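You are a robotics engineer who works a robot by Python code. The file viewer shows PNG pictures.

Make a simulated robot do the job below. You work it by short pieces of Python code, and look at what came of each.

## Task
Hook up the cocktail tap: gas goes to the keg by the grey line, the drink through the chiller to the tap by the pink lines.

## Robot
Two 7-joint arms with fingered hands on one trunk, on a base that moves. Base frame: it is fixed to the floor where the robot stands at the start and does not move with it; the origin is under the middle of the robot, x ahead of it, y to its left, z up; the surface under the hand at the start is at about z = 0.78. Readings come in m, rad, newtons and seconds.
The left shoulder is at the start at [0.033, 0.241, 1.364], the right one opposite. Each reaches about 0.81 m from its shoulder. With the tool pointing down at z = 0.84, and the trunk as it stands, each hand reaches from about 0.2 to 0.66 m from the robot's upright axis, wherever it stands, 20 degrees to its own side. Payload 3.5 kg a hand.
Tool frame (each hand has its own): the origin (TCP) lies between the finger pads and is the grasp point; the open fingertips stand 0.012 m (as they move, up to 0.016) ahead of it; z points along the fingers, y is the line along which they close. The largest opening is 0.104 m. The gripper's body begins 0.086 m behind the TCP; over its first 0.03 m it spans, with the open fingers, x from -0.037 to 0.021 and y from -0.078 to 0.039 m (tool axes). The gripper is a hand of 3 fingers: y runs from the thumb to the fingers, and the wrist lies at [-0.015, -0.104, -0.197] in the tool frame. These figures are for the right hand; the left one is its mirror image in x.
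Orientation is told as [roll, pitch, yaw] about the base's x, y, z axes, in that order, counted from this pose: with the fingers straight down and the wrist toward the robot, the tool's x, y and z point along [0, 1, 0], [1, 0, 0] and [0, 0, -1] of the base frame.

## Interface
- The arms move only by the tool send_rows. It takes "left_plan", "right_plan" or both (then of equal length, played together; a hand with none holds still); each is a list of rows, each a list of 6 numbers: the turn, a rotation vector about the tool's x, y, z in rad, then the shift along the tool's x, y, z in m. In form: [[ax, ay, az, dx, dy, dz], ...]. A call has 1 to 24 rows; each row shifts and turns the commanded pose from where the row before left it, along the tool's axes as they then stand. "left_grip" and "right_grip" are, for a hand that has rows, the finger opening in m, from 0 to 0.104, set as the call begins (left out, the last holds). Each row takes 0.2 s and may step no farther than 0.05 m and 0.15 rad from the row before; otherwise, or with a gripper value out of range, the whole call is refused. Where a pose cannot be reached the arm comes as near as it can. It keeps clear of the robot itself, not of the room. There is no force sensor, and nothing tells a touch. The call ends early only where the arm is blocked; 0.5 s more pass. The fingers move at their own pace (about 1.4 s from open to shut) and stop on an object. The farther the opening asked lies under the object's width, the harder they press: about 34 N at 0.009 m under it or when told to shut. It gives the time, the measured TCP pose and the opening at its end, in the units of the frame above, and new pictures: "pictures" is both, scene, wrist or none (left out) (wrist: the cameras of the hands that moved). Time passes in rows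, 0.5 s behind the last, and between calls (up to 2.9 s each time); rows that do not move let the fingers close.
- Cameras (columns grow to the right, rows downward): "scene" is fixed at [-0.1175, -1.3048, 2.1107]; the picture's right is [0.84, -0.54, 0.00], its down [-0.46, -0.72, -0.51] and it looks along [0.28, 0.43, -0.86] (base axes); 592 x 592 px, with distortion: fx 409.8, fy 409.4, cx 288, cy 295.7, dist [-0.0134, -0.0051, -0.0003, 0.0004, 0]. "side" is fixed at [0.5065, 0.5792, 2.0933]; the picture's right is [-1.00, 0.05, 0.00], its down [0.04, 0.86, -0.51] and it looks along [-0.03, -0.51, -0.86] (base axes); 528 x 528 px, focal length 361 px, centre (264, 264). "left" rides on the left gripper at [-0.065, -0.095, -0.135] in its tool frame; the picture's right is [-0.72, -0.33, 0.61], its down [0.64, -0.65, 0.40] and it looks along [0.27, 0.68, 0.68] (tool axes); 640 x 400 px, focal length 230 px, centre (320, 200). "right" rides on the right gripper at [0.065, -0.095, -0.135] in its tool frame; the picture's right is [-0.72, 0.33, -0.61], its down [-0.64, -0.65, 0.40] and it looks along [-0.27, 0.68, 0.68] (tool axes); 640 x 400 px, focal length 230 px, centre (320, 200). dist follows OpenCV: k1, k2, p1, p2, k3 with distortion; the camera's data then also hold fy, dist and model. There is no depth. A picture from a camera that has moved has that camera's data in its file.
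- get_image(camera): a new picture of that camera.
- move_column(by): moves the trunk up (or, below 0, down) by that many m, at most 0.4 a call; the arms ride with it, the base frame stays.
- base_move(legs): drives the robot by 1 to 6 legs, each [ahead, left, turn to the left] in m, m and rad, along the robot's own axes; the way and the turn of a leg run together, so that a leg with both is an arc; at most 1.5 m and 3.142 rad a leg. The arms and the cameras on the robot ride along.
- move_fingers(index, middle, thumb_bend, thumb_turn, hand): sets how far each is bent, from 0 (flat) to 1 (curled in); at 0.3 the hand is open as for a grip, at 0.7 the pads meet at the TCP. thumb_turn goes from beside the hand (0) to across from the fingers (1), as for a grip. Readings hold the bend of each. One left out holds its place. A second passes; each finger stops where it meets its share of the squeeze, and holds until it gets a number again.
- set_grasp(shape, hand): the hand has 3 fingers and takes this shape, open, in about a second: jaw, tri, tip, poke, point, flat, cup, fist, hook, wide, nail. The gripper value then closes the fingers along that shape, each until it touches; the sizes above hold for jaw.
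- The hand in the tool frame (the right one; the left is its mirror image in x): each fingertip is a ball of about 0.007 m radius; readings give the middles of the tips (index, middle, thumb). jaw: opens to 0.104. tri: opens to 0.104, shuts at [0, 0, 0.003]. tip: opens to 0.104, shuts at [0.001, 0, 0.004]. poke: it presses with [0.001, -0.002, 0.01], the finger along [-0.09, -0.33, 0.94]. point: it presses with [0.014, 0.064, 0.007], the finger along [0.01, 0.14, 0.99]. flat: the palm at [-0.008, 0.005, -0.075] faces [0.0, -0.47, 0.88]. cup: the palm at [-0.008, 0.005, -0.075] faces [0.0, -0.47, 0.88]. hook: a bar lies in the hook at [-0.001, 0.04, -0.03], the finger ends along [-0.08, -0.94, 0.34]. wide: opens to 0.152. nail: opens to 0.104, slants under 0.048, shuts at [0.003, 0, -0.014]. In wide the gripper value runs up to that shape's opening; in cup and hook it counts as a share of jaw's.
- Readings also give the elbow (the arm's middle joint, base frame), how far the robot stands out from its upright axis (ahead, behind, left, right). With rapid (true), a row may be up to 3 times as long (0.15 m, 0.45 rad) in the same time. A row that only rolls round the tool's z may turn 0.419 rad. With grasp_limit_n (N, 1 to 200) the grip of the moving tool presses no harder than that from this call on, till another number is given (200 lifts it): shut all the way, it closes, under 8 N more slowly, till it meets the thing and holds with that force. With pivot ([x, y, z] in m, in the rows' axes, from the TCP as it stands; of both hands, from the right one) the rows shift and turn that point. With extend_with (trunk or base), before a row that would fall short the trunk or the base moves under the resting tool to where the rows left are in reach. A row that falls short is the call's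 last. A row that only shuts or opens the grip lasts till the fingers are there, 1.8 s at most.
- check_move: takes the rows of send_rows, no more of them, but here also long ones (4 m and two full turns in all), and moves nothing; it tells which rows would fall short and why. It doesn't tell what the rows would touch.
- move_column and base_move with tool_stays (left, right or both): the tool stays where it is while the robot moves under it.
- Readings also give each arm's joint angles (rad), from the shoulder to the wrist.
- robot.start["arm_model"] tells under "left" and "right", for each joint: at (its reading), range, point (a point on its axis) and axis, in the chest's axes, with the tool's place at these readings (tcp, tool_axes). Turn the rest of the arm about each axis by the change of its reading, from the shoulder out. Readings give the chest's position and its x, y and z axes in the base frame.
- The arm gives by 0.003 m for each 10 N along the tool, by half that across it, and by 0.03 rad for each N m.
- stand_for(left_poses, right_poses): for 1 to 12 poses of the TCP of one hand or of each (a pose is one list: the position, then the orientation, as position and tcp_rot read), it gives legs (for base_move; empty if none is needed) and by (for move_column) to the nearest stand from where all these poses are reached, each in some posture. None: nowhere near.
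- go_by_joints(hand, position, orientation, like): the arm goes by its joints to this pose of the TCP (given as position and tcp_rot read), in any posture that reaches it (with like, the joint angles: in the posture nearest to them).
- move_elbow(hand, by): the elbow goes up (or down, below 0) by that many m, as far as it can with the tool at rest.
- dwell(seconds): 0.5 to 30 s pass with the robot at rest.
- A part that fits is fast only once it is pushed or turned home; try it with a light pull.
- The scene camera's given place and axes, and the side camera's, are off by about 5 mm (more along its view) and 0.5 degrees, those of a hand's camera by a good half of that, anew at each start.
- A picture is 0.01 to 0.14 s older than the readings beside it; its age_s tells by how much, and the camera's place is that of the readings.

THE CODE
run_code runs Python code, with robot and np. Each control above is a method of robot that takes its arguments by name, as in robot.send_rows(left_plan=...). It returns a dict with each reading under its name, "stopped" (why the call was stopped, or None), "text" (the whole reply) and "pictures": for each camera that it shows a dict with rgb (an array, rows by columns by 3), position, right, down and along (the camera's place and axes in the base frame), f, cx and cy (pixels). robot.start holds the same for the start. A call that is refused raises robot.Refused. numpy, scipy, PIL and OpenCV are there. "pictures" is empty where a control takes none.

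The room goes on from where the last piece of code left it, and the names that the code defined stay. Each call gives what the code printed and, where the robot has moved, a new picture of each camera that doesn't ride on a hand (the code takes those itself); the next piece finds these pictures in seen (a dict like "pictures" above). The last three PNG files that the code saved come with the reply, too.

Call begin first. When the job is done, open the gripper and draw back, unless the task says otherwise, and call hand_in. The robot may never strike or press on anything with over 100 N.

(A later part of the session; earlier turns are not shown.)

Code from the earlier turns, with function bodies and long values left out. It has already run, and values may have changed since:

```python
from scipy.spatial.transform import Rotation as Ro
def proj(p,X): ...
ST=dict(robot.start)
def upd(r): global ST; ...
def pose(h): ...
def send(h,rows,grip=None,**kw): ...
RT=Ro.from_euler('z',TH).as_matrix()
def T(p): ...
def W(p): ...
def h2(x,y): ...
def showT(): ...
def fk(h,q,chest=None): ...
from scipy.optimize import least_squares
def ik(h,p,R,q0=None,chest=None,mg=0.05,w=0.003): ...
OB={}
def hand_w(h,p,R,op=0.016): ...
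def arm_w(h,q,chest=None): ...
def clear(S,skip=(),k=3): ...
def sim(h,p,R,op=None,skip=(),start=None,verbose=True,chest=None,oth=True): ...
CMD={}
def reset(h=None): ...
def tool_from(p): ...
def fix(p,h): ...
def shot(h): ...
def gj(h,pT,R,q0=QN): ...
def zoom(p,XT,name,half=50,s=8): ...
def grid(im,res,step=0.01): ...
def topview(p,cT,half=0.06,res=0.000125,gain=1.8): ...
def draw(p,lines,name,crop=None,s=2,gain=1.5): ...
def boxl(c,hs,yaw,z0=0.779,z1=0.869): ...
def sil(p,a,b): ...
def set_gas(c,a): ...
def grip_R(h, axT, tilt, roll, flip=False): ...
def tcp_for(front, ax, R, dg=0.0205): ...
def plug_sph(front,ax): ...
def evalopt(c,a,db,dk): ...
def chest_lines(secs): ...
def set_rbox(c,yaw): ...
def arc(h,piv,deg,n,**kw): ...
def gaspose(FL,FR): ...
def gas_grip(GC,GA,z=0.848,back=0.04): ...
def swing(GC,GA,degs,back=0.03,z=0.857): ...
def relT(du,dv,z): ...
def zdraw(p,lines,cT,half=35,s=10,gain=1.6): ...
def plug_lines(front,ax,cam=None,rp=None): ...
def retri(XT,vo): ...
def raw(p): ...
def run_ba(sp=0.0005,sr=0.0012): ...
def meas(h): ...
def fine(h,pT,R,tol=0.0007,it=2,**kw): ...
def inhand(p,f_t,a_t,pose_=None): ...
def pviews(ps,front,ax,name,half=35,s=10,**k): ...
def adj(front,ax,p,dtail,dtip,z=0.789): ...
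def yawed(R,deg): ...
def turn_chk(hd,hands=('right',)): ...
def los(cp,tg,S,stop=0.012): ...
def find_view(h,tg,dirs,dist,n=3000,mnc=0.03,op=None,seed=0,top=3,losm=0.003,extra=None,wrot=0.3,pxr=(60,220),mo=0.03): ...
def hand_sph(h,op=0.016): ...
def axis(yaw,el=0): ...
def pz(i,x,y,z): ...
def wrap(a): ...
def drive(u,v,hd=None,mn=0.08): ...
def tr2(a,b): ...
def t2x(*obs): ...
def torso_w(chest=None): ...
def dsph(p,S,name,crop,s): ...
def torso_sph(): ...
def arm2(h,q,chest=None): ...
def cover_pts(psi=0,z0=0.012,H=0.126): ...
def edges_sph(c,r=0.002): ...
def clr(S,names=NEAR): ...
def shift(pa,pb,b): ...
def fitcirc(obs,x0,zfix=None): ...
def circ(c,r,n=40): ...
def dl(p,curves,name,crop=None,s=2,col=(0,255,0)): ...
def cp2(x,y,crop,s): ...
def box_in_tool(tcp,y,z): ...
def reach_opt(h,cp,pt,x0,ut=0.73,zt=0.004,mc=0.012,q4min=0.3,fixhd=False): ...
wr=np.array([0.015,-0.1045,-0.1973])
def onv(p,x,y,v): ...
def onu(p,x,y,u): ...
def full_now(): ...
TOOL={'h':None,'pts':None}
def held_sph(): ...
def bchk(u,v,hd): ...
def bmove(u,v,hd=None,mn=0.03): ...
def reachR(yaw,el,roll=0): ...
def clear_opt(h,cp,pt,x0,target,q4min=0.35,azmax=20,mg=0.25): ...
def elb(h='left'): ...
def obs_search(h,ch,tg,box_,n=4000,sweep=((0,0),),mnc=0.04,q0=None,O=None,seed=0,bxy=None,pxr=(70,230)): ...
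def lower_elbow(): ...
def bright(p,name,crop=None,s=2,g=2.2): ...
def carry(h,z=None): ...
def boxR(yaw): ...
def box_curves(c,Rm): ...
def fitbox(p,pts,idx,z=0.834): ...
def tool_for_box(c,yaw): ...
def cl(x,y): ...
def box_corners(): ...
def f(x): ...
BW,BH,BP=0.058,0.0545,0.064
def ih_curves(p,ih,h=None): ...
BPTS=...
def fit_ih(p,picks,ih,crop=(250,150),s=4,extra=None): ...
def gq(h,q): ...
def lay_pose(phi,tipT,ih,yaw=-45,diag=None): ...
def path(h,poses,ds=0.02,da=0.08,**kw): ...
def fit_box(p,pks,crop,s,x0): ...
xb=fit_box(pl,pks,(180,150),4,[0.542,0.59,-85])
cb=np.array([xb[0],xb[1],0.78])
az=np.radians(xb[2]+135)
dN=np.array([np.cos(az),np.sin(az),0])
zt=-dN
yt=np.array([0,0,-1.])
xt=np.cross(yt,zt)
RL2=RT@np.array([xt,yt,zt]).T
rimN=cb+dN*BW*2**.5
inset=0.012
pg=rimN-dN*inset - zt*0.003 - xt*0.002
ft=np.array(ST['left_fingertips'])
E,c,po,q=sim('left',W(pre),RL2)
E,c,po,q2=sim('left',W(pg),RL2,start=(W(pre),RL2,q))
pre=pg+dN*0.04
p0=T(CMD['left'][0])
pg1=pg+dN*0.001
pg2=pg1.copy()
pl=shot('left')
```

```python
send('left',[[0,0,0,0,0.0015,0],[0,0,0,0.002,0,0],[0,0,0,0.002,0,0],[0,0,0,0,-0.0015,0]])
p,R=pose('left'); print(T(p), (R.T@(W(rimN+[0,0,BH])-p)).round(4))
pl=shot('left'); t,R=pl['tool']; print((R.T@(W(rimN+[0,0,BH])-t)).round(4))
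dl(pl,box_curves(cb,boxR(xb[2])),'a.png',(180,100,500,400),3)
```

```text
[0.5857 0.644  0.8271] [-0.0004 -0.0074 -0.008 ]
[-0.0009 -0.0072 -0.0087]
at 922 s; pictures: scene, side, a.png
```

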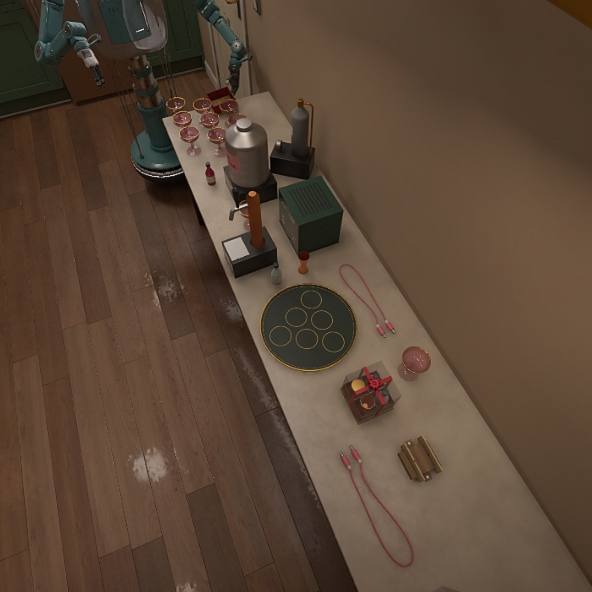

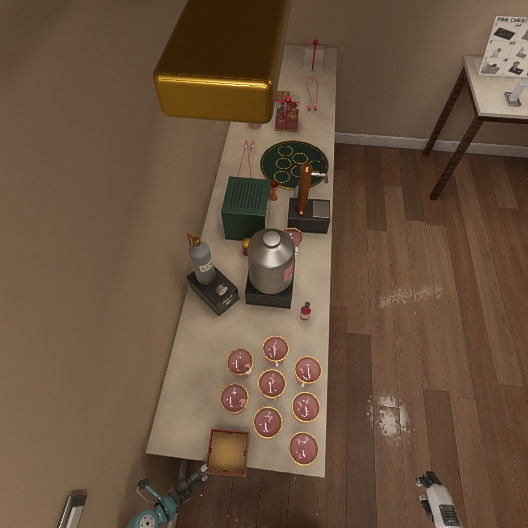

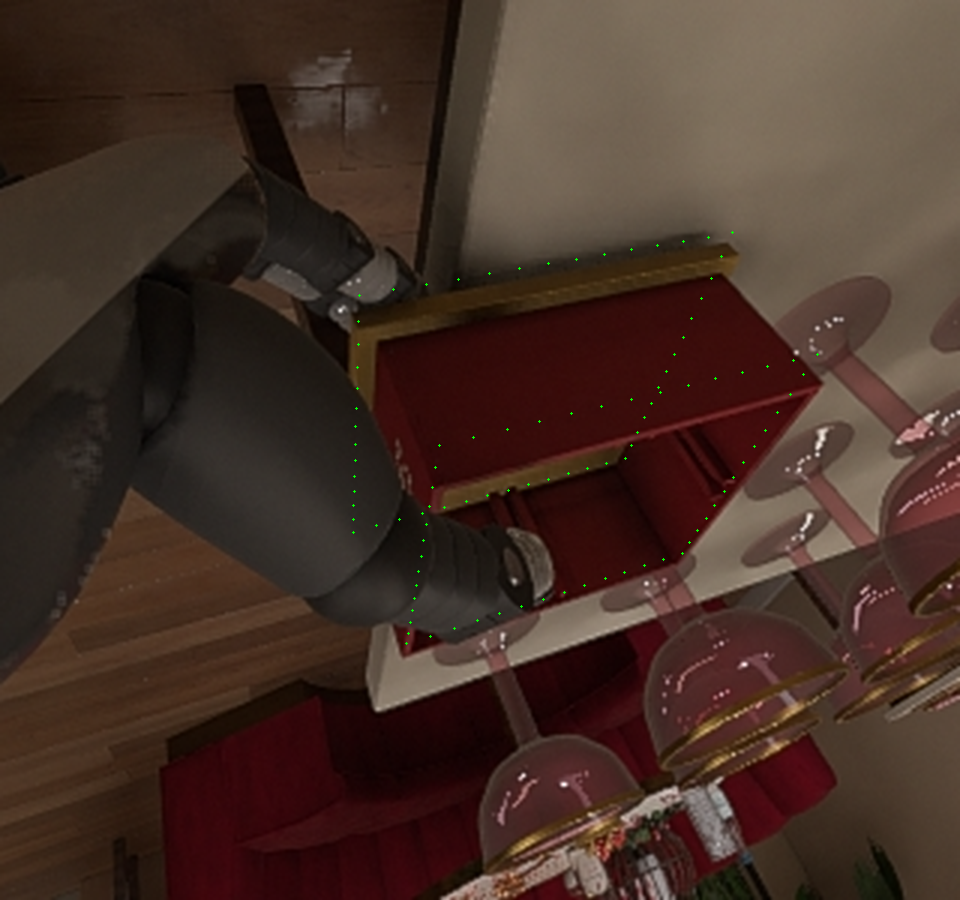

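```python
upd(robot.dwell(seconds=0.5))
p,R=pose('left'); print(T(p), (R.T@(W(rimN+[0,0,BH])-p)).round(4))
pl=shot('left'); t,R=pl['tool']; print((R.T@(W(rimN+[0,0,BH])-t)).round(4), ST['left_fingertips'])
dl(pl,box_curves(cb,boxR(xb[2])),'a.png',(180,100,500,400),3)
```

```text
[0.5857 0.6438 0.8273] [-0.0002 -0.0072 -0.0081]
[-0.0006 -0.007  -0.0089] [[-0.0063, 0.0601, 0.0026], [0.0107, 0.0561, 0.0039], [0.0005, -0.0364, 0.0033]]
at 923 s; pictures: scene, side, a.png
```

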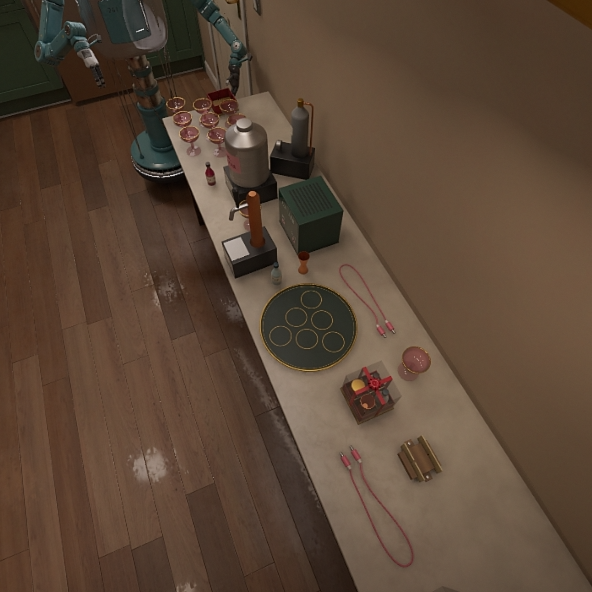

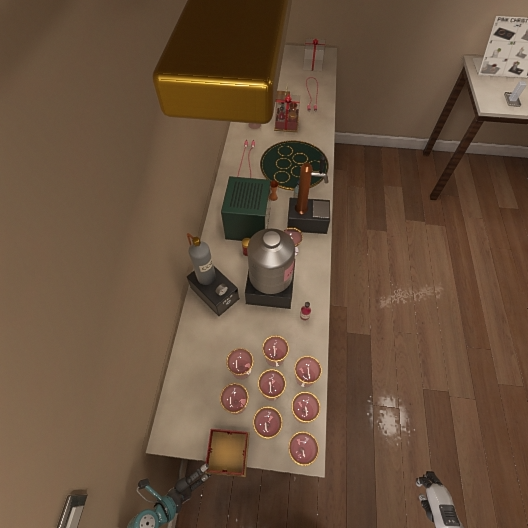

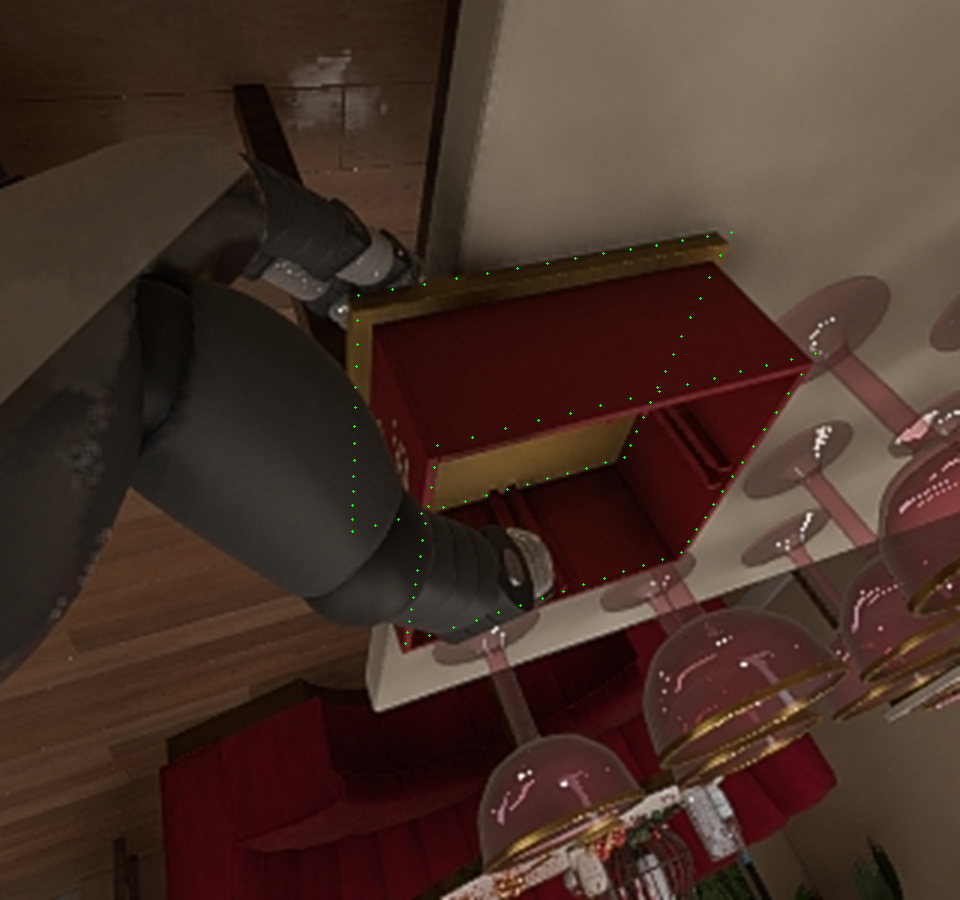

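```python
send('left',[[0,0,0,0.0015,0,0]],grasp_limit_n=36)
print(ST['left_fingertips'],ST['left_bend'])
r=upd(robot.move_fingers(hand='left',thumb_bend=0.62)); print(ST['left_fingertips'],ST['left_bend'])
r=upd(robot.move_fingers(hand='left',thumb_bend=0.80)); print(ST['left_fingertips'],ST['left_bend'])
upd(robot.dwell(seconds=0.5)); print(ST['left_fingertips'],ST['left_bend'])
pl=shot('left'); t,R=pl['tool']; print(T(t),(R.T@(W(rimN+[0,0,BH])-t)).round(4))
dl(pl,box_curves(cb,boxR(xb[2])),'a.png',(180,100,500,400),3)
```

```text
[[-0.0079, 0.0509, 0.0048], [0.0107, 0.0561, 0.0039], [0.0005, -0.0364, 0.0033]] [0.35, 0.33, 0.48, 0.99]
[[-0.0061, 0.0555, 0.0031], [0.0107, 0.0561, 0.0039], [0.0004, -0.0188, 0.0028]] [0.33, 0.33, 0.49, 1.0]
[[-0.0049, 0.0515, 0.0047], [0.0107, 0.055, 0.0038], [-0.0057, 0.0159, -0.0092]] [0.34, 0.34, 0.93, 0.85]
[[-0.0057, 0.0557, 0.0029], [0.0107, 0.055, 0.0038], [-0.0083, 0.014, -0.009]] [0.33, 0.33, 0.82, 1.0]
[0.5851 0.6444 0.8271] [-0.0011 -0.0074 -0.0081]
at 927 s; pictures: scene, side, a.png
```

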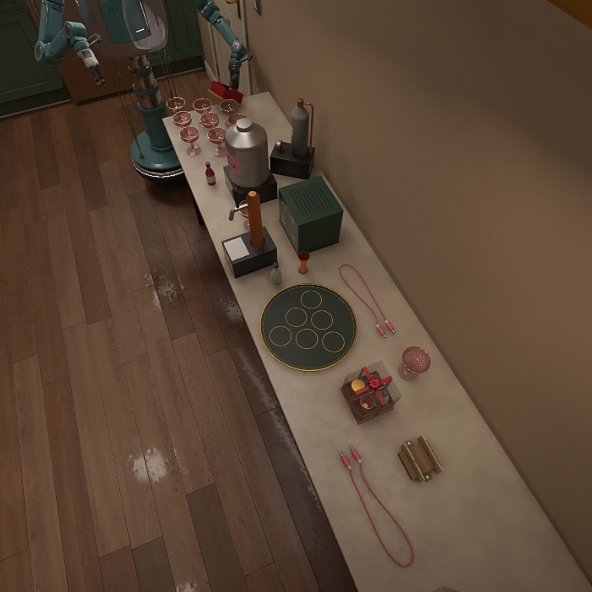

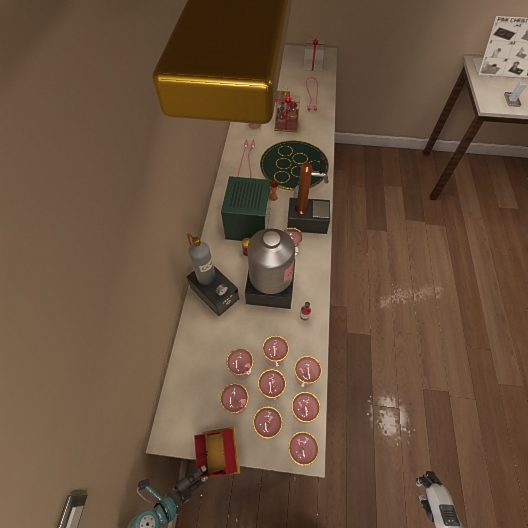

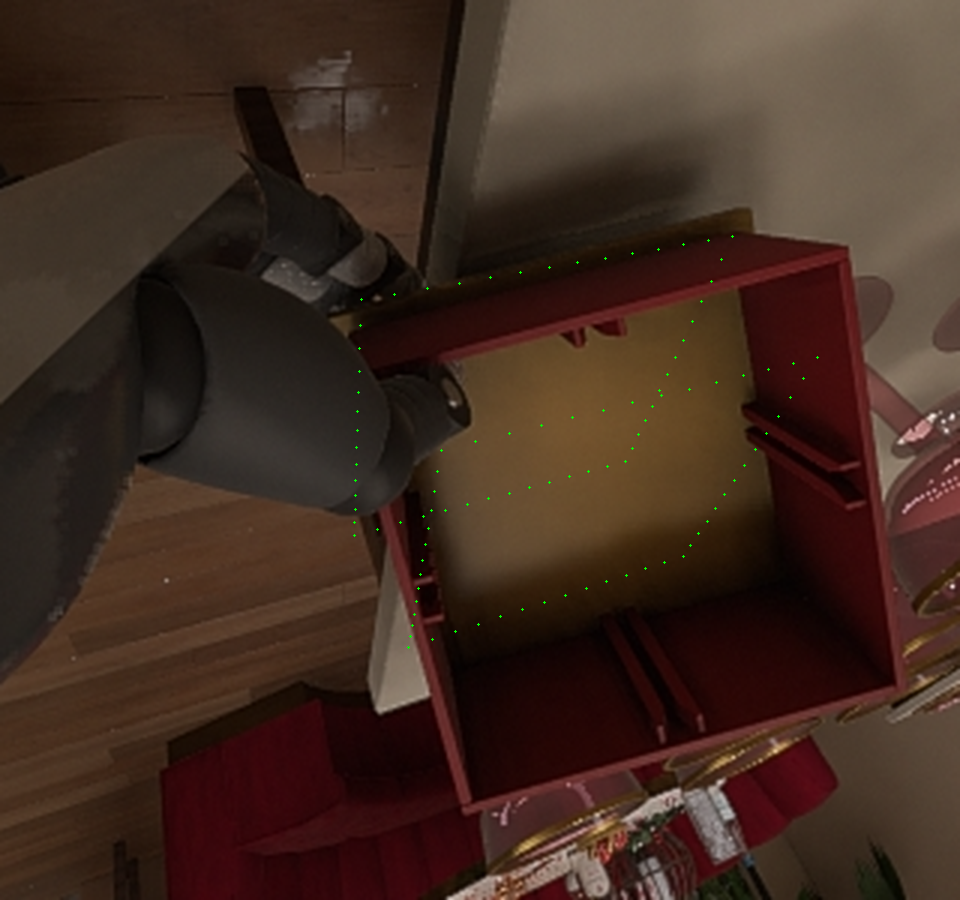

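```python
def fit_ih2(p,picks,ih,crop,s,extra=None):
    t,R=tool_from(p)
    def f_(x):
        Rm=Ro.from_rotvec(x[3:]).as_matrix()@ih[1]; o=ih[0]+x[:3]; r=[]
        for k,(a,b) in picks.items(): r+=list(proj(p,t+R@(o+Rm@BPTS[k]))-h2(*cp2(a,b,crop,s)))
        return r
    s_=least_squares(f_,np.zeros(6)); x=s_.x; Rm=Ro.from_rotvec(x[3:]).as_matrix()@ih[1]; o=ih[0]+x[:3]
    tip=o+Rm@BPTS['pF0']; print('res',s_.fun.round(1),'drot deg',np.degrees(x[3:]).round(1),'tip',tip.round(4),'reach',np.linalg.norm(tip-wr).round(4))
    for k in ['rN','pN0']: print(k,(o+Rm@BPTS[k]).round(4))
    TOOL.update(h='left',pts=edges_sph(box_corners()@Rm.T+o,0.003))
    return (o,Rm)
t,R=pl['tool']; IH0=(R.T@(W(cb)-t),R.T@RT@boxR(xb[2]))
IH1=fit_ih2(pl,dict(rA=(848,246),rF=(905,692),rB=(465,812),pA0=(750,208),fF=(778,578)),IH0,(180,100),3)
pl=shot('left'); print(ST['left_fingertips'],ST['left_bend'])
dl(pl,ih_curves(pl,IH1),'a.png',(180,100,500,400),3)
t,R=pl['tool']; print(np.array([T(t+R@(IH1[0]+IH1[1]@c_)) for c_ in box_corners()]))
```

```text
res [ 1.2  0.5  0.3 -0.2 -0.6 -0.5 -2.1  0.2  0.9  0. ] drot deg [ 33.2 -10.2 -16.4] tip [-0.0323 -0.042   0.135 ] reach 0.3414
rN [-0.0025  0.0033 -0.0376]
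pN0 [ 0.0112  0.0512 -0.0139]
[[-0.0057, 0.0557, 0.0029], [0.0107, 0.055, 0.0038], [-0.0083, 0.014, -0.009]] [0.33, 0.33, 0.82, 1.0]
[[0.6423 0.5593 0.8404]
 [0.6126 0.6702 0.8239]
 [0.5195 0.6554 0.8915]
 [0.5493 0.5445 0.9081]
 [0.6193 0.54   0.7942]
 [0.5865 0.6624 0.7759]
 [0.4838 0.646  0.8506]
 [0.5166 0.5236 0.8688]]
at 927 s; pictures: a.png
```

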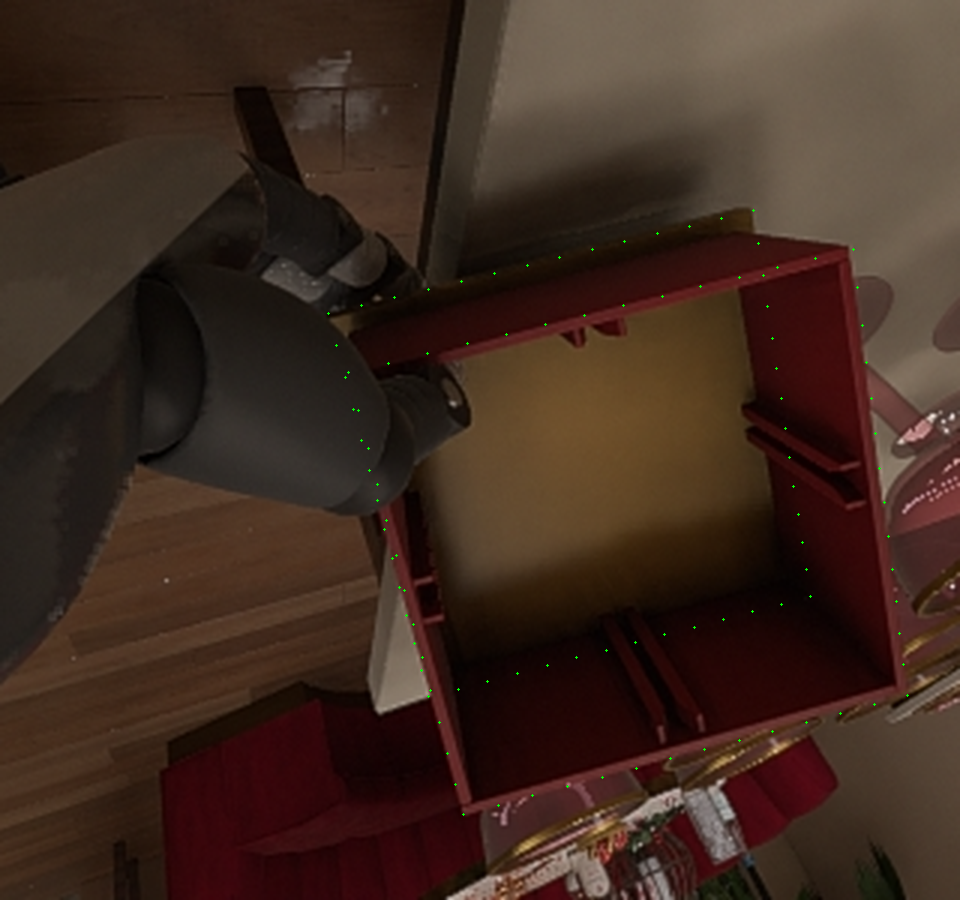

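```python
def tool_box(c,Rm,ih):
    R=RT@Rm@ih[1].T; return T(W(c)-R@ih[0]),R
t,R=pose('left'); Rb_now=RT.T@R@IH1[1]; N_now=T(t+R@(IH1[0]+IH1[1]@BPTS['pN0']))
Rb_f=boxR(-88); c_f=np.array([0.535,0.592,0.7812]); N_f=c_f+Rb_f@BPTS['pN0']
rv=Ro.from_matrix(Rb_f@Rb_now.T).as_rotvec(); print(np.degrees(rv),N_now,N_f)
poses=[]; q=np.array(ST['left_joint angles'])
for a in np.linspace(0,1,9)[1:]:
    Rm=Ro.from_rotvec(rv*a).as_matrix()@Rb_now; Nn=N_now+(N_f-N_now)*a; Nn[2]=N_now[2]+(N_f[2]+0.002-N_now[2])*min(1,a*2)
    c=Nn-Rm@BPTS['pN0']; pT,Rt=tool_box(c,Rm,IH1); poses.append((pT,Rt))
    q,e=ik('left',W(pT),Rt,q,mg=0.005)
    cs=box_corners()@Rm.T+c
    S=edges_sph(cs,0.002); S[:,:3]=S[:,:3]@RT.T
    print(round(a,2),pT,'%.4f'%e,q.round(2),clear(np.vstack([hand_w('left',W(pT),Rt,0.077),arm_w('left',q)]),k=2),clear(S,k=2),cs[4:,2].round(3))
```

```text
[ 13.1623 -34.4782  -9.9722] [0.5871 0.6625 0.7763] [0.5967 0.6582 0.7812]
0.12 [0.5827 0.6426 0.8284] 0.0000 [-0.05  0.71  0.01  1.38  1.58 -0.88  1.8 ] [(0.0058, 'table'), (0.0343, 'apron')] [(0.0046, 'table'), (0.0276, 'apron')] [0.795 0.778 0.844 0.861]
0.25 [0.5798 0.6408 0.829 ] 0.0000 [-0.04  0.74 -0.03  1.44  1.48 -0.87  1.9 ] [(0.0054, 'table'), (0.0344, 'apron')] [(0.0052, 'table'), (0.0285, 'apron')] [0.795 0.78  0.837 0.853]
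0.38 [0.5769 0.6391 0.8292] 0.0000 [-0.03  0.77 -0.07  1.49  1.37 -0.88  2.  ] [(0.0051, 'table'), (0.0345, 'apron')] [(0.0053, 'table'), (0.0293, 'apron')] [0.795 0.781 0.83  0.843]
0.5 [0.574  0.6376 0.8291] 0.0000 [-0.    0.79 -0.1   1.53  1.26 -0.9   2.09] [(0.0049, 'table'), (0.0347, 'apron')] [(0.0057, 'table'), (0.0257, 'g6')] [0.795 0.783 0.822 0.833]
0.62 [0.5714 0.6362 0.8269] 0.0000 [ 0.03  0.81 -0.14  1.56  1.15 -0.94  2.17] [(0.0041, 'table'), (0.0337, 'apron')] [(0.0048, 'table'), (0.021, 'g6')] [0.792 0.783 0.812 0.821]
0.75 [0.5688 0.635  0.8245] 0.0000 [ 0.06  0.81 -0.19  1.59  1.05 -0.99  2.23] [(0.0033, 'table'), (0.0327, 'apron')] [(0.0039, 'table'), (0.0174, 'g6')] [0.789 0.783 0.803 0.809]
0.88 [0.5665 0.6339 0.8217] 0.0000 [ 0.1   0.81 -0.23  1.61  0.95 -1.04  2.28] [(0.0026, 'table'), (0.0317, 'apron')] [(0.0028, 'table'), (0.015, 'g6')] [0.786 0.783 0.793 0.796]
1.0 [0.5644 0.633  0.8187] 0.0000 [ 0.14  0.81 -0.27  1.63  0.87 -1.1   2.32] [(0.002, 'table'), (0.0307, 'apron')] [(0.0012, 'table'), (0.0138, 'g6')] [0.783 0.783 0.783 0.783]
at 927 s; pictures: none, as the robot has not moved
```

```python
reset('left')
ps=[(p_+np.array([0.001,0.004,0])*min(1,(i+1)/4),R_) for i,(p_,R_) in enumerate(poses)]
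path('left',ps,0.01,0.04)
upd(robot.dwell(seconds=0.5))
pl=shot('left'); print(ST['left_fingertips'],ST['left_bend'])
dl(pl,ih_curves(pl,IH1),'a.png',(180,100,500,400),3)
t,R=pl['tool']; print(np.array([T(t+R@(IH1[0]+IH1[1]@c_)) for c_ in box_corners()]))
```

```text
left T [0.5642 0.6377 0.8185] err mm [-1.2  0.8 -0.2] rot [-5.  8.  1.] q [0.127, 0.838, -0.302, 1.641, 0.887, -1.065, 2.346]
[[-0.0005, 0.0651, -0.0024], [0.0107, 0.055, 0.0038], [-0.0282, 0.0051, -0.0038]] [0.27, 0.33, 0.88, 0.59]
[[0.5949 0.5405 0.8377]
 [0.5908 0.6564 0.8372]
 [0.4748 0.6522 0.8381]
 [0.479  0.5363 0.8387]
 [0.6007 0.5344 0.7832]
 [0.5961 0.6623 0.7826]
 [0.4682 0.6577 0.7837]
 [0.4728 0.5298 0.7843]]
at 933 s; pictures: scene, side, a.png
```

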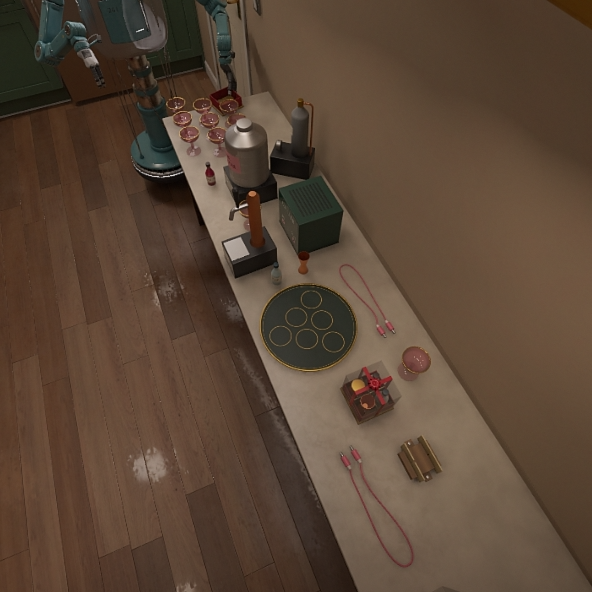

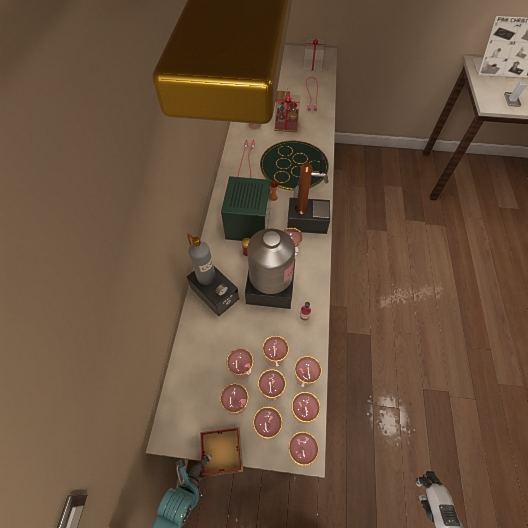

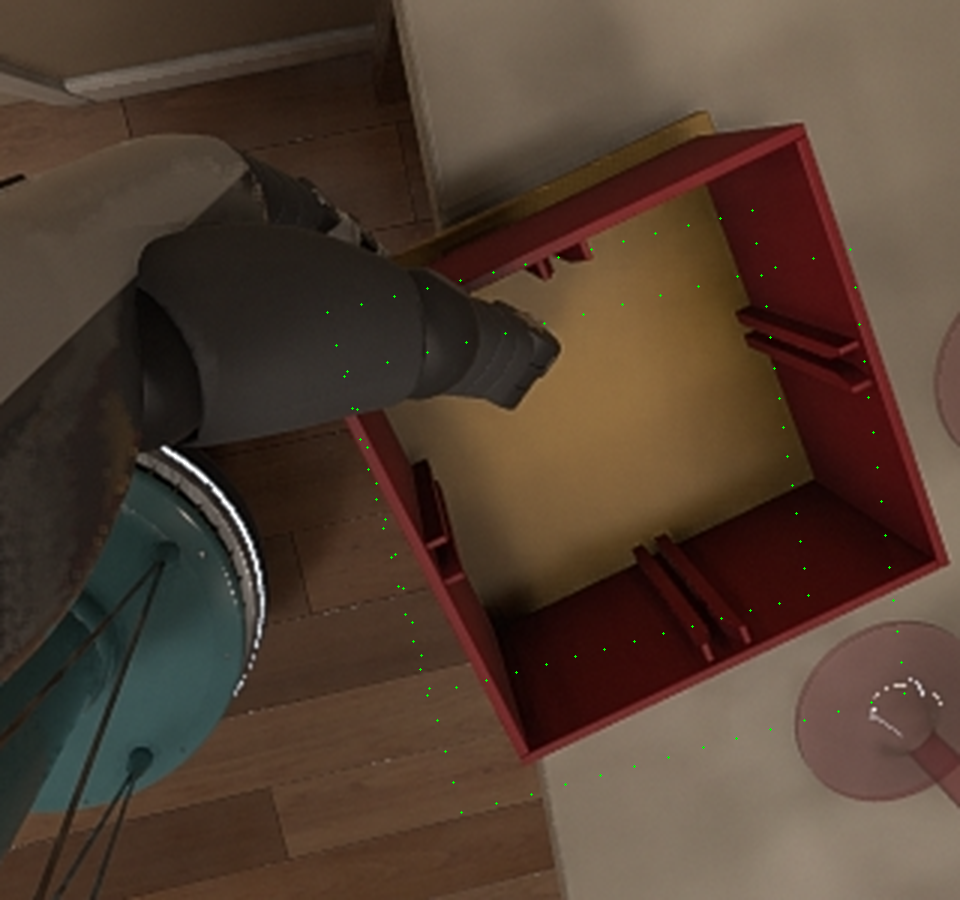

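```python
IH2=fit_ih2(pl,dict(rA=(804,124),rF=(948,563),rB=(524,762),pA0=(707,112),fF=(813,482)),IH1,(180,100),3)
t,R=pl['tool']; print(np.array([T(t+R@(IH2[0]+IH2[1]@c_)) for c_ in box_corners()]), T(t+R@IH2[0]))
dl(pl,ih_curves(pl,IH2),'a.png',(180,100,500,400),3)
print(ST['text'][-1500:] if 'text' in ST else '')
```

```text
res [ 0.7 -0.1  0.9  0.9 -0.2 -0.7 -1.4  0.7 -0.4 -0.8] drot deg [-2.3 -8.7 -6.2] tip [-0.0622 -0.0252  0.1229] reach 0.3388
rN [-0.0023  0.0084 -0.0445]
pN0 [ 0.0129  0.0557 -0.0205]
[[0.624  0.5481 0.8372]
 [0.5979 0.6612 0.8369]
 [0.4849 0.6351 0.838 ]
 [0.5109 0.5221 0.8383]
 [0.6306 0.5434 0.7826]
 [0.6019 0.6681 0.7823]
 [0.4772 0.6394 0.7836]
 [0.5059 0.5146 0.7839]] [0.5539 0.5914 0.7831]
time: 932.7
left_position: [0.6628, 0.5343, 0.8185]
left_tcp_rot: [-0.367, 0.934, 0.107]
left_opening: 0.0528
left_shape: fingers
left_bend: [0.27, 0.33, 0.88, 0.59]
left_fingertips: [[-0.0005, 0.0651, -0.0024], [0.0107, 0.055, 0.0038], [-0.0282, 0.0051, -0.0038]]
left_joint angles: [0.127, 0.838, -0.3, 1.641, 0.888, -1.065, 2.346]
left_elbow: [0.8296, 0.8865, 1.0638]
right_position: [0.111, 0.6182, 1.0157]
right_tcp_rot: [0.0, -0.262, -1.659]
right_opening: 0.0142
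right_shape: jaw
right_bend: [0.64, 0.64, 0.64, 1.0]
right_fingertips: [[0.0059, 0.0141, 0.0043], [-0.0119, 0.015, 0.0042], [-0.0004, -0.0164, 0.0026]]
right_joint angles: [0.387, 0.592, -0.417, 2.316, 0.246, -1.477, 0.62]
right_elbow: [-0.0299, 0.9655, 1.0323]
trunk travel left (down, up): [-0.366, 0.388]
robot x, y, heading: [0.3933, 1.0492, -1.742]
stands out: [0.518, 0.24, 0.531, 0.471]
chest position: [0.386, 1.0195, 1.2724]
chest axes: [[-0.1703, -0.9821, -0.0807], [0.9853, -0.1709, 0.0], [-0.0138, -0.0795, 0.9967]]
at 933 s; pictures: a.png
```

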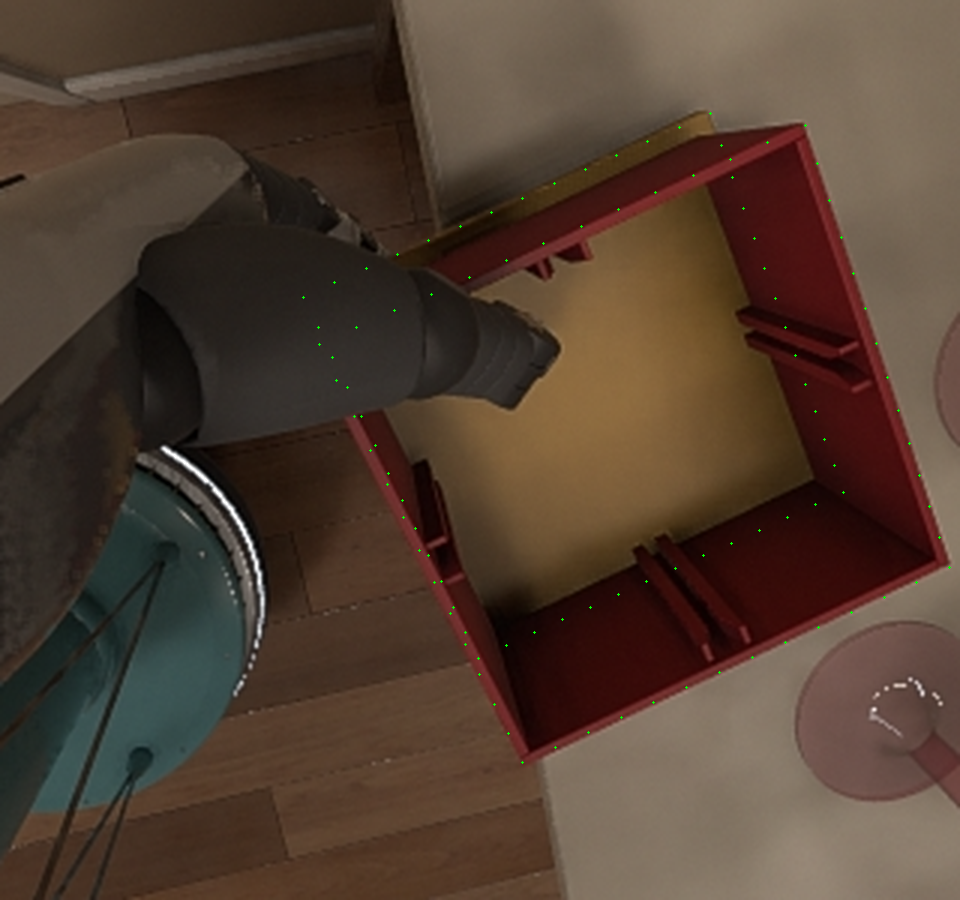

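```python
r=upd(robot.move_fingers(hand='left',thumb_bend=0.42,thumb_turn=0.7)); print(ST['left_fingertips'],ST['left_bend'])
r=upd(robot.move_fingers(hand='left',index=0.25,middle=0.25)); print(ST['left_fingertips'],ST['left_bend'])
r=upd(robot.move_fingers(hand='left',thumb_bend=0.42,thumb_turn=1.0)); print(ST['left_fingertips'],ST['left_bend'])
pl=shot('left')
dl(pl,ih_curves(pl,IH2),'a.png',(180,100,500,400),3)
```

```text
[[-0.0005, 0.0651, -0.0024], [0.0107, 0.055, 0.0038], [-0.0429, -0.04, -0.0031]] [0.27, 0.33, 0.41, 0.73]
[[-0.0072, 0.066, 0.0002], [0.0112, 0.0681, 0.0028], [-0.0458, -0.0449, -0.0054]] [0.25, 0.25, 0.35, 0.81]
[[-0.0072, 0.066, 0.0002], [0.0112, 0.0681, 0.0028], [0.0008, -0.0441, 0.003]] [0.25, 0.25, 0.47, 0.98]
at 936 s; pictures: scene, side, a.png
```

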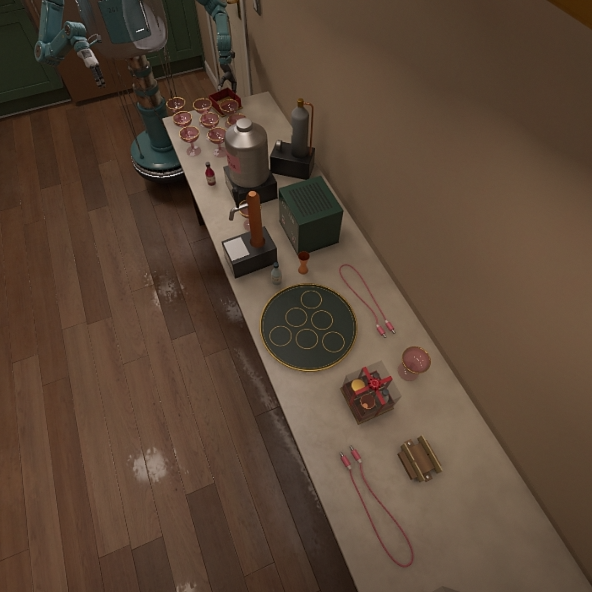

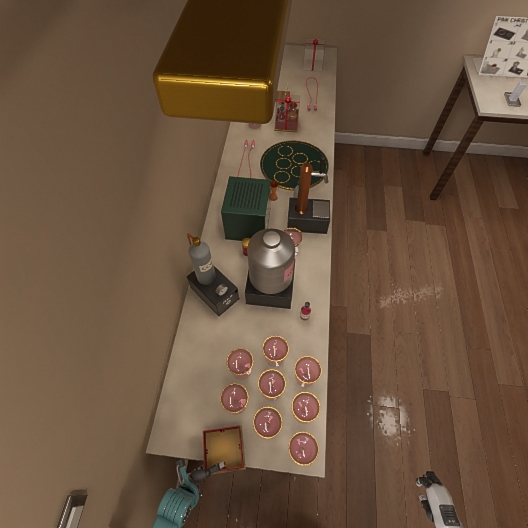

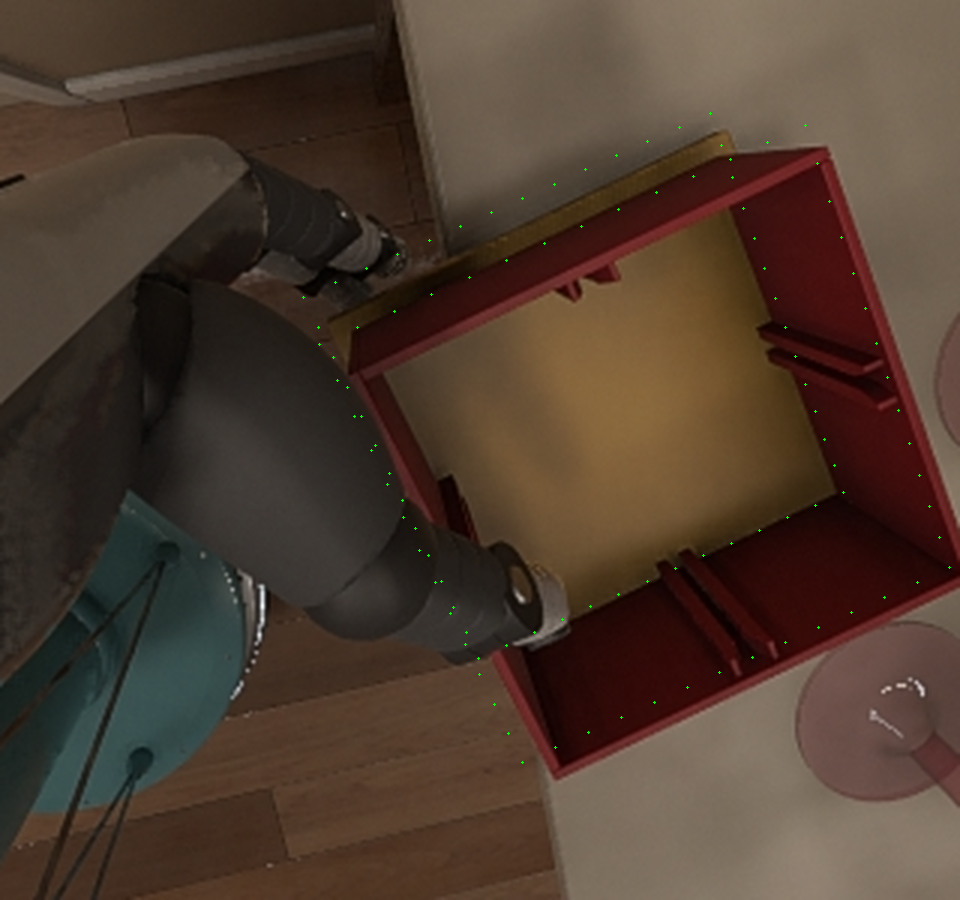

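```python
TOOL['pts']=None
xb=fit_box(pl,dict(rA=(828,148),rB=(556,778),rN=(352,374),pA0=(724,130),pN0=(330,322),fF=(835,492)),(180,100),3,[0.55,0.585,-77])
cb=np.array([xb[0],xb[1],0.78]); az=np.radians(xb[2]+135); dN=np.array([np.cos(az),np.sin(az),0])
zt=-dN; yt=np.array([0,0,-1.]); xt=np.cross(yt,zt); RL2=RT@np.array([xt,yt,zt]).T
rimN=cb+dN*BW*2**.5; print(rimN, cb+dN*BP*2**.5)
t,R=pose('left'); print([T(t+R@f_) for f_ in ST['left_fingertips']])
reset('left')
p1=T(t)+dN*0.035+[0,0,-0.002]
pre=rimN+dN*0.035; pre[2]=0.824
E,c,po,q=sim('left',W(p1),R); E,c,po,q=sim('left',W(pre),RL2,start=(W(p1),R,q))
```

```text
[  0.5465   0.5841 -75.8711] [-0.8  1.6  0.8 -2.2  2.   0.6 -2.   1.4  1.  -1.4 -2.1 -1.3]
[0.5886 0.6545 0.78  ] [0.5929 0.6618 0.78  ]
[array([0.6057, 0.6424, 0.767 ]), array([0.5955, 0.6564, 0.7599]), array([0.5366, 0.6296, 0.8522])]
sim left ikerr 0.0000 [(0.0231, 'h:table'), (0.0248, 'a:dhandle'), (0.0455, 'h:apron'), (0.0607, 'a:dframe')] other 0.351 q [-0.01  0.91 -0.23  1.7   0.93 -1.    2.34]
sim left ikerr 0.0000 [(0.0192, 'a:dhandle'), (0.0416, 'h:table'), (0.0627, 'h:apron'), (0.0633, 'h:wall')] other 0.351 q [-0.3   0.63  0.17  1.52  1.63 -0.7   1.86]
at 936 s; pictures: none, as the robot has not moved
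```

```python
OB['rbox']=('b',np.array([xb[0],xb[1],0.807]),np.array([0.064,0.064,0.0275]),np.radians(xb[2]))
path('left',[(T(t)+np.array([0.005,0.04,-0.002]),R)],0.01,0.05)
print(clear(full_now()))
p_,R_=pose('left')
path('left',[(T(p_)+np.array([0.0,0.035,0.003]),R_)],0.012,0.05)
print(clear(full_now()))
```

```text
left T [0.5672 0.6742 0.8171] err mm [-2.  -3.5  0.5] rot [0. 0. 0.] q [-0.042, 0.901, -0.232, 1.756, 0.888, -1.011, 2.389]
[(0.0093, 'rbox'), (0.027, 'dhandle'), (0.0444, 'table')]
left T [0.566  0.7082 0.8192] err mm [-1.2 -1.  -0.9] rot [0. 0. 0.] q [-0.201, 0.965, -0.18, 1.871, 0.874, -0.953, 2.459]
[(0.0083, 'dhandle'), (0.0411, 'rbox'), (0.0476, 'dframe')]
at 939 s; pictures: scene, side
```

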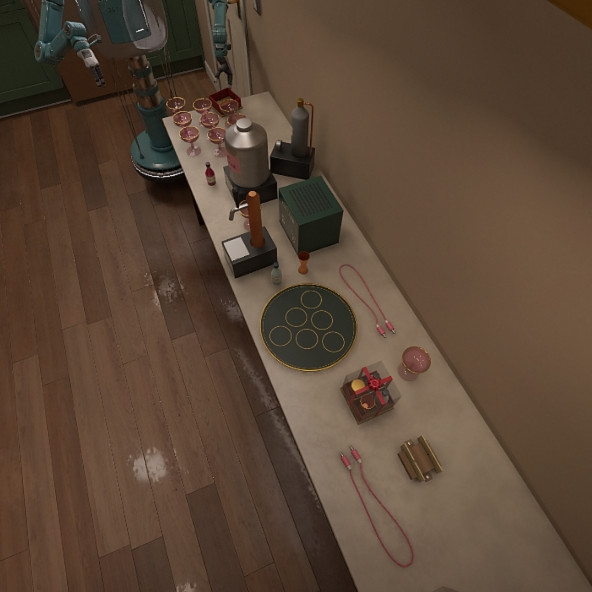

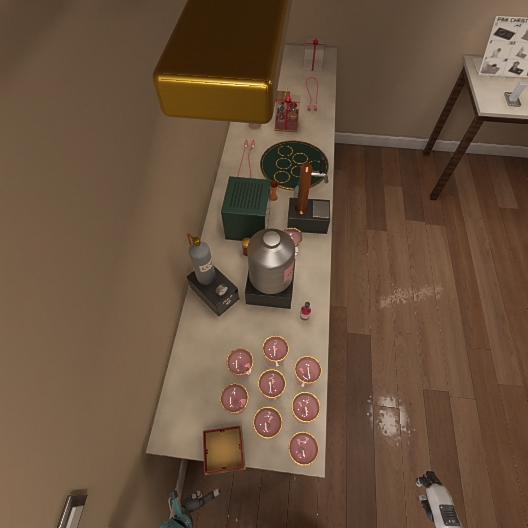

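```python
bmove(0.135,1.10,None,mn=0.004)
r=upd(robot.move_fingers(hand='left',index=0.33,middle=0.33,thumb_bend=0.48,thumb_turn=1.0)); print(ST['left_fingertips'],ST['left_bend'])
pre=rimN+dN*0.04; pre[2]=0.824
pm=np.array([0.56,0.715,0.826])
E,c,po,q=sim('left',W(pm),RL2); E,c,po,q=sim('left',W(pre),RL2,start=(W(pm),RL2,q))
if E<0.003 and c>0.01:
    path('left',[(pm,RL2),(pre,RL2)],0.02,0.08)
upd(robot.dwell(seconds=0.5))
pl=shot('left'); print(ST['left_fingertips'],ST['left_bend']); print(clear(full_now())); showT()
dl(pl,box_curves(cb,boxR(xb[2])),'a.png',(180,100,500,400),3)
```

```text
bchk [(0.0083, 'dhandle'), (0.0408, 'rbox'), (0.0476, 'dframe')]
base [0.1351 1.0999] -90.4
[[-0.0055, 0.0544, 0.0042], [0.011, 0.0546, 0.0042], [-0.0003, -0.0364, 0.0032]] [0.32, 0.33, 0.47, 0.99]
sim left ikerr 0.0001 [(0.0452, 'h:rbox'), (0.0773, 'h:table'), (0.0857, 'a:dhandle'), (0.0998, 'h:apron')] other 0.351 q [-0.39  0.65  0.26  1.49  1.75 -0.75  1.72]
sim left ikerr 0.0000 [(0.0213, 'h:rbox'), (0.0511, 'h:table'), (0.0607, 'h:wall'), (0.0796, 'a:wall')] other 0.351 q [-0.21  0.7   0.26  1.24  1.82 -0.88  1.61]
left T [0.6092 0.6872 0.824 ] err mm [ 0.1 -1.6  0. ] rot [-5. -1. -6.] q [-0.225, 0.742, 0.197, 1.237, 1.902, -0.834, 1.588]
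[[-0.0055, 0.0544, 0.0042], [0.011, 0.0546, 0.0042], [-0.0003, -0.0364, 0.0032]] [0.32, 0.33, 0.48, 0.99]
[(0.0198, 'rbox'), (0.0491, 'table'), (0.0605, 'wall')]
left T [0.609  0.6871 0.824 ] rpy [-118.5   89.7  -59.8] open 0.0769 q [-0.227, 0.744, 0.195, 1.239, 1.902, -0.831, 1.59] elb [0.5844 1.0853 1.0522]
right T [-0.0715  0.63    1.0166] rpy [  0.  -15.  -85.5] open 0.0142 q [0.386, 0.592, -0.417, 2.314, 0.246, -1.475, 0.62] elb [-0.2646  0.9501  1.0351]
base (array([0.1347, 1.0999]), -1.578) chest [0.1335 1.0699 1.2736] t 944.4
at 944 s; pictures: scene, side, a.png
```

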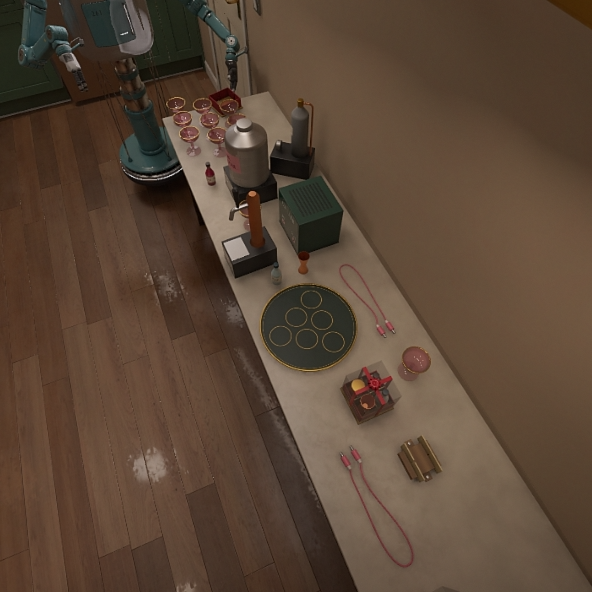

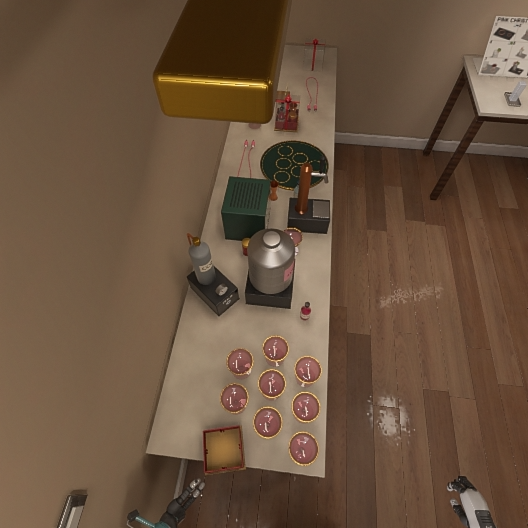

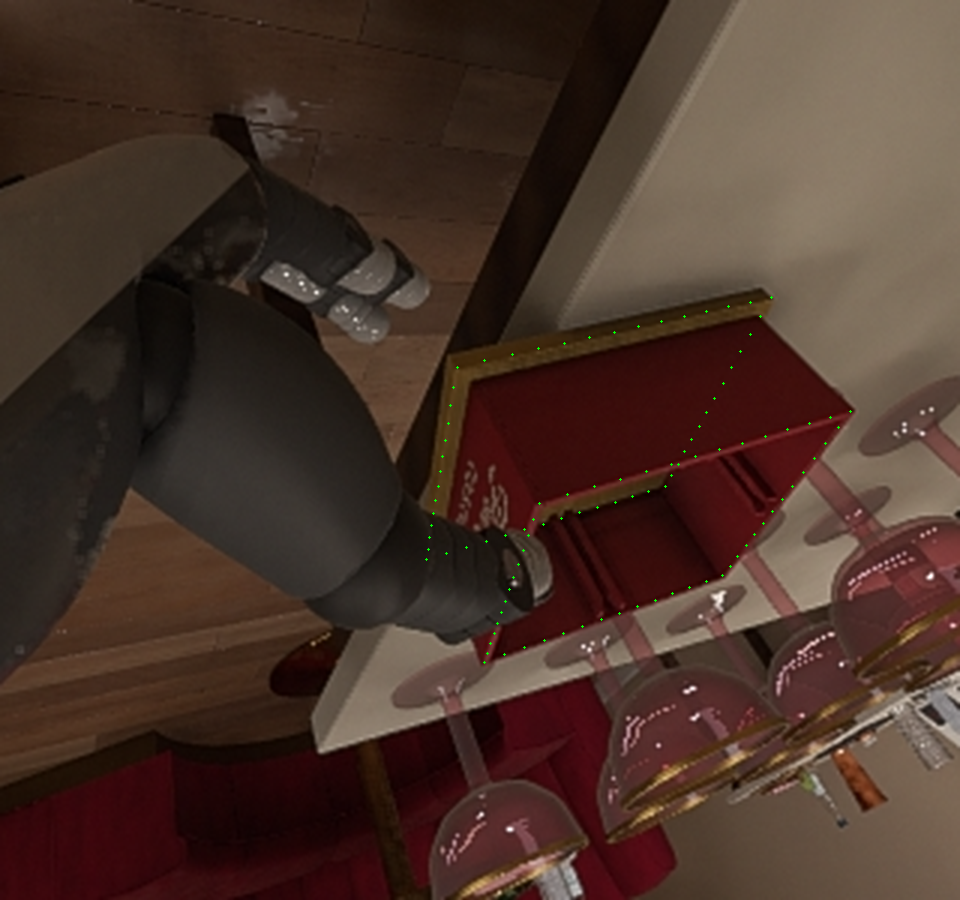

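```python
del OB['rbox']
xb=fit_box(pl,dict(rA=(853,410),rB=(485,663),rN=(538,504),pA0=(762,289),pN0=(448,356),rF=(724,577),wN=(472,381)),(180,100),3,xb)
cb=np.array([xb[0],xb[1],0.78]); az=np.radians(xb[2]+135); dN=np.array([np.cos(az),np.sin(az),0]); rimN=cb+dN*BW*2**.5
pg=rimN-dN*0.0065+dN*0.003-xt*0.001; pg[2]=0.8245
path('left',[(pg,RL2)],0.008,0.05)
for i in range(2):
    upd(robot.dwell(seconds=0.5)); pl=shot('left'); t,R=pl['tool']; e=R.T@(W(rimN+[0,0,BH])-t); print(e.round(4))
    d_=e-np.array([0.0008,-0.0095,-0.0035])
    if np.linalg.norm(d_)>0.0012: send('left',[[0,0,0,*(d_*0.8)]])
    else: break
dl(pl,box_curves(cb,boxR(xb[2])),'a.png',(180,100,500,400),3)
print(ST['left_fingertips'],ST['left_bend'])
```

```text
[  0.5461   0.5836 -75.4094] [-1.   0.2  0.1 -0.5  0.   0.1 -0.3 -0.2  0.7  0.5 -0.2 -0.9 -0.1 -0.7]
left T [0.5899 0.6502 0.824 ] err mm [ 3.2 -0.6 -0.5] rot [-2. -1. -5.] q [-0.105, 0.735, 0.098, 1.22, 1.831, -0.791, 1.672]
[ 0.0038 -0.0095 -0.0027]
[ 0.0014 -0.0109 -0.0041]
[[-0.0063, 0.0564, 0.004], [0.011, 0.0546, 0.0042], [-0.0003, -0.0364, 0.0032]] [0.32, 0.33, 0.48, 0.99]
at 948 s; pictures: scene, side, a.png
```

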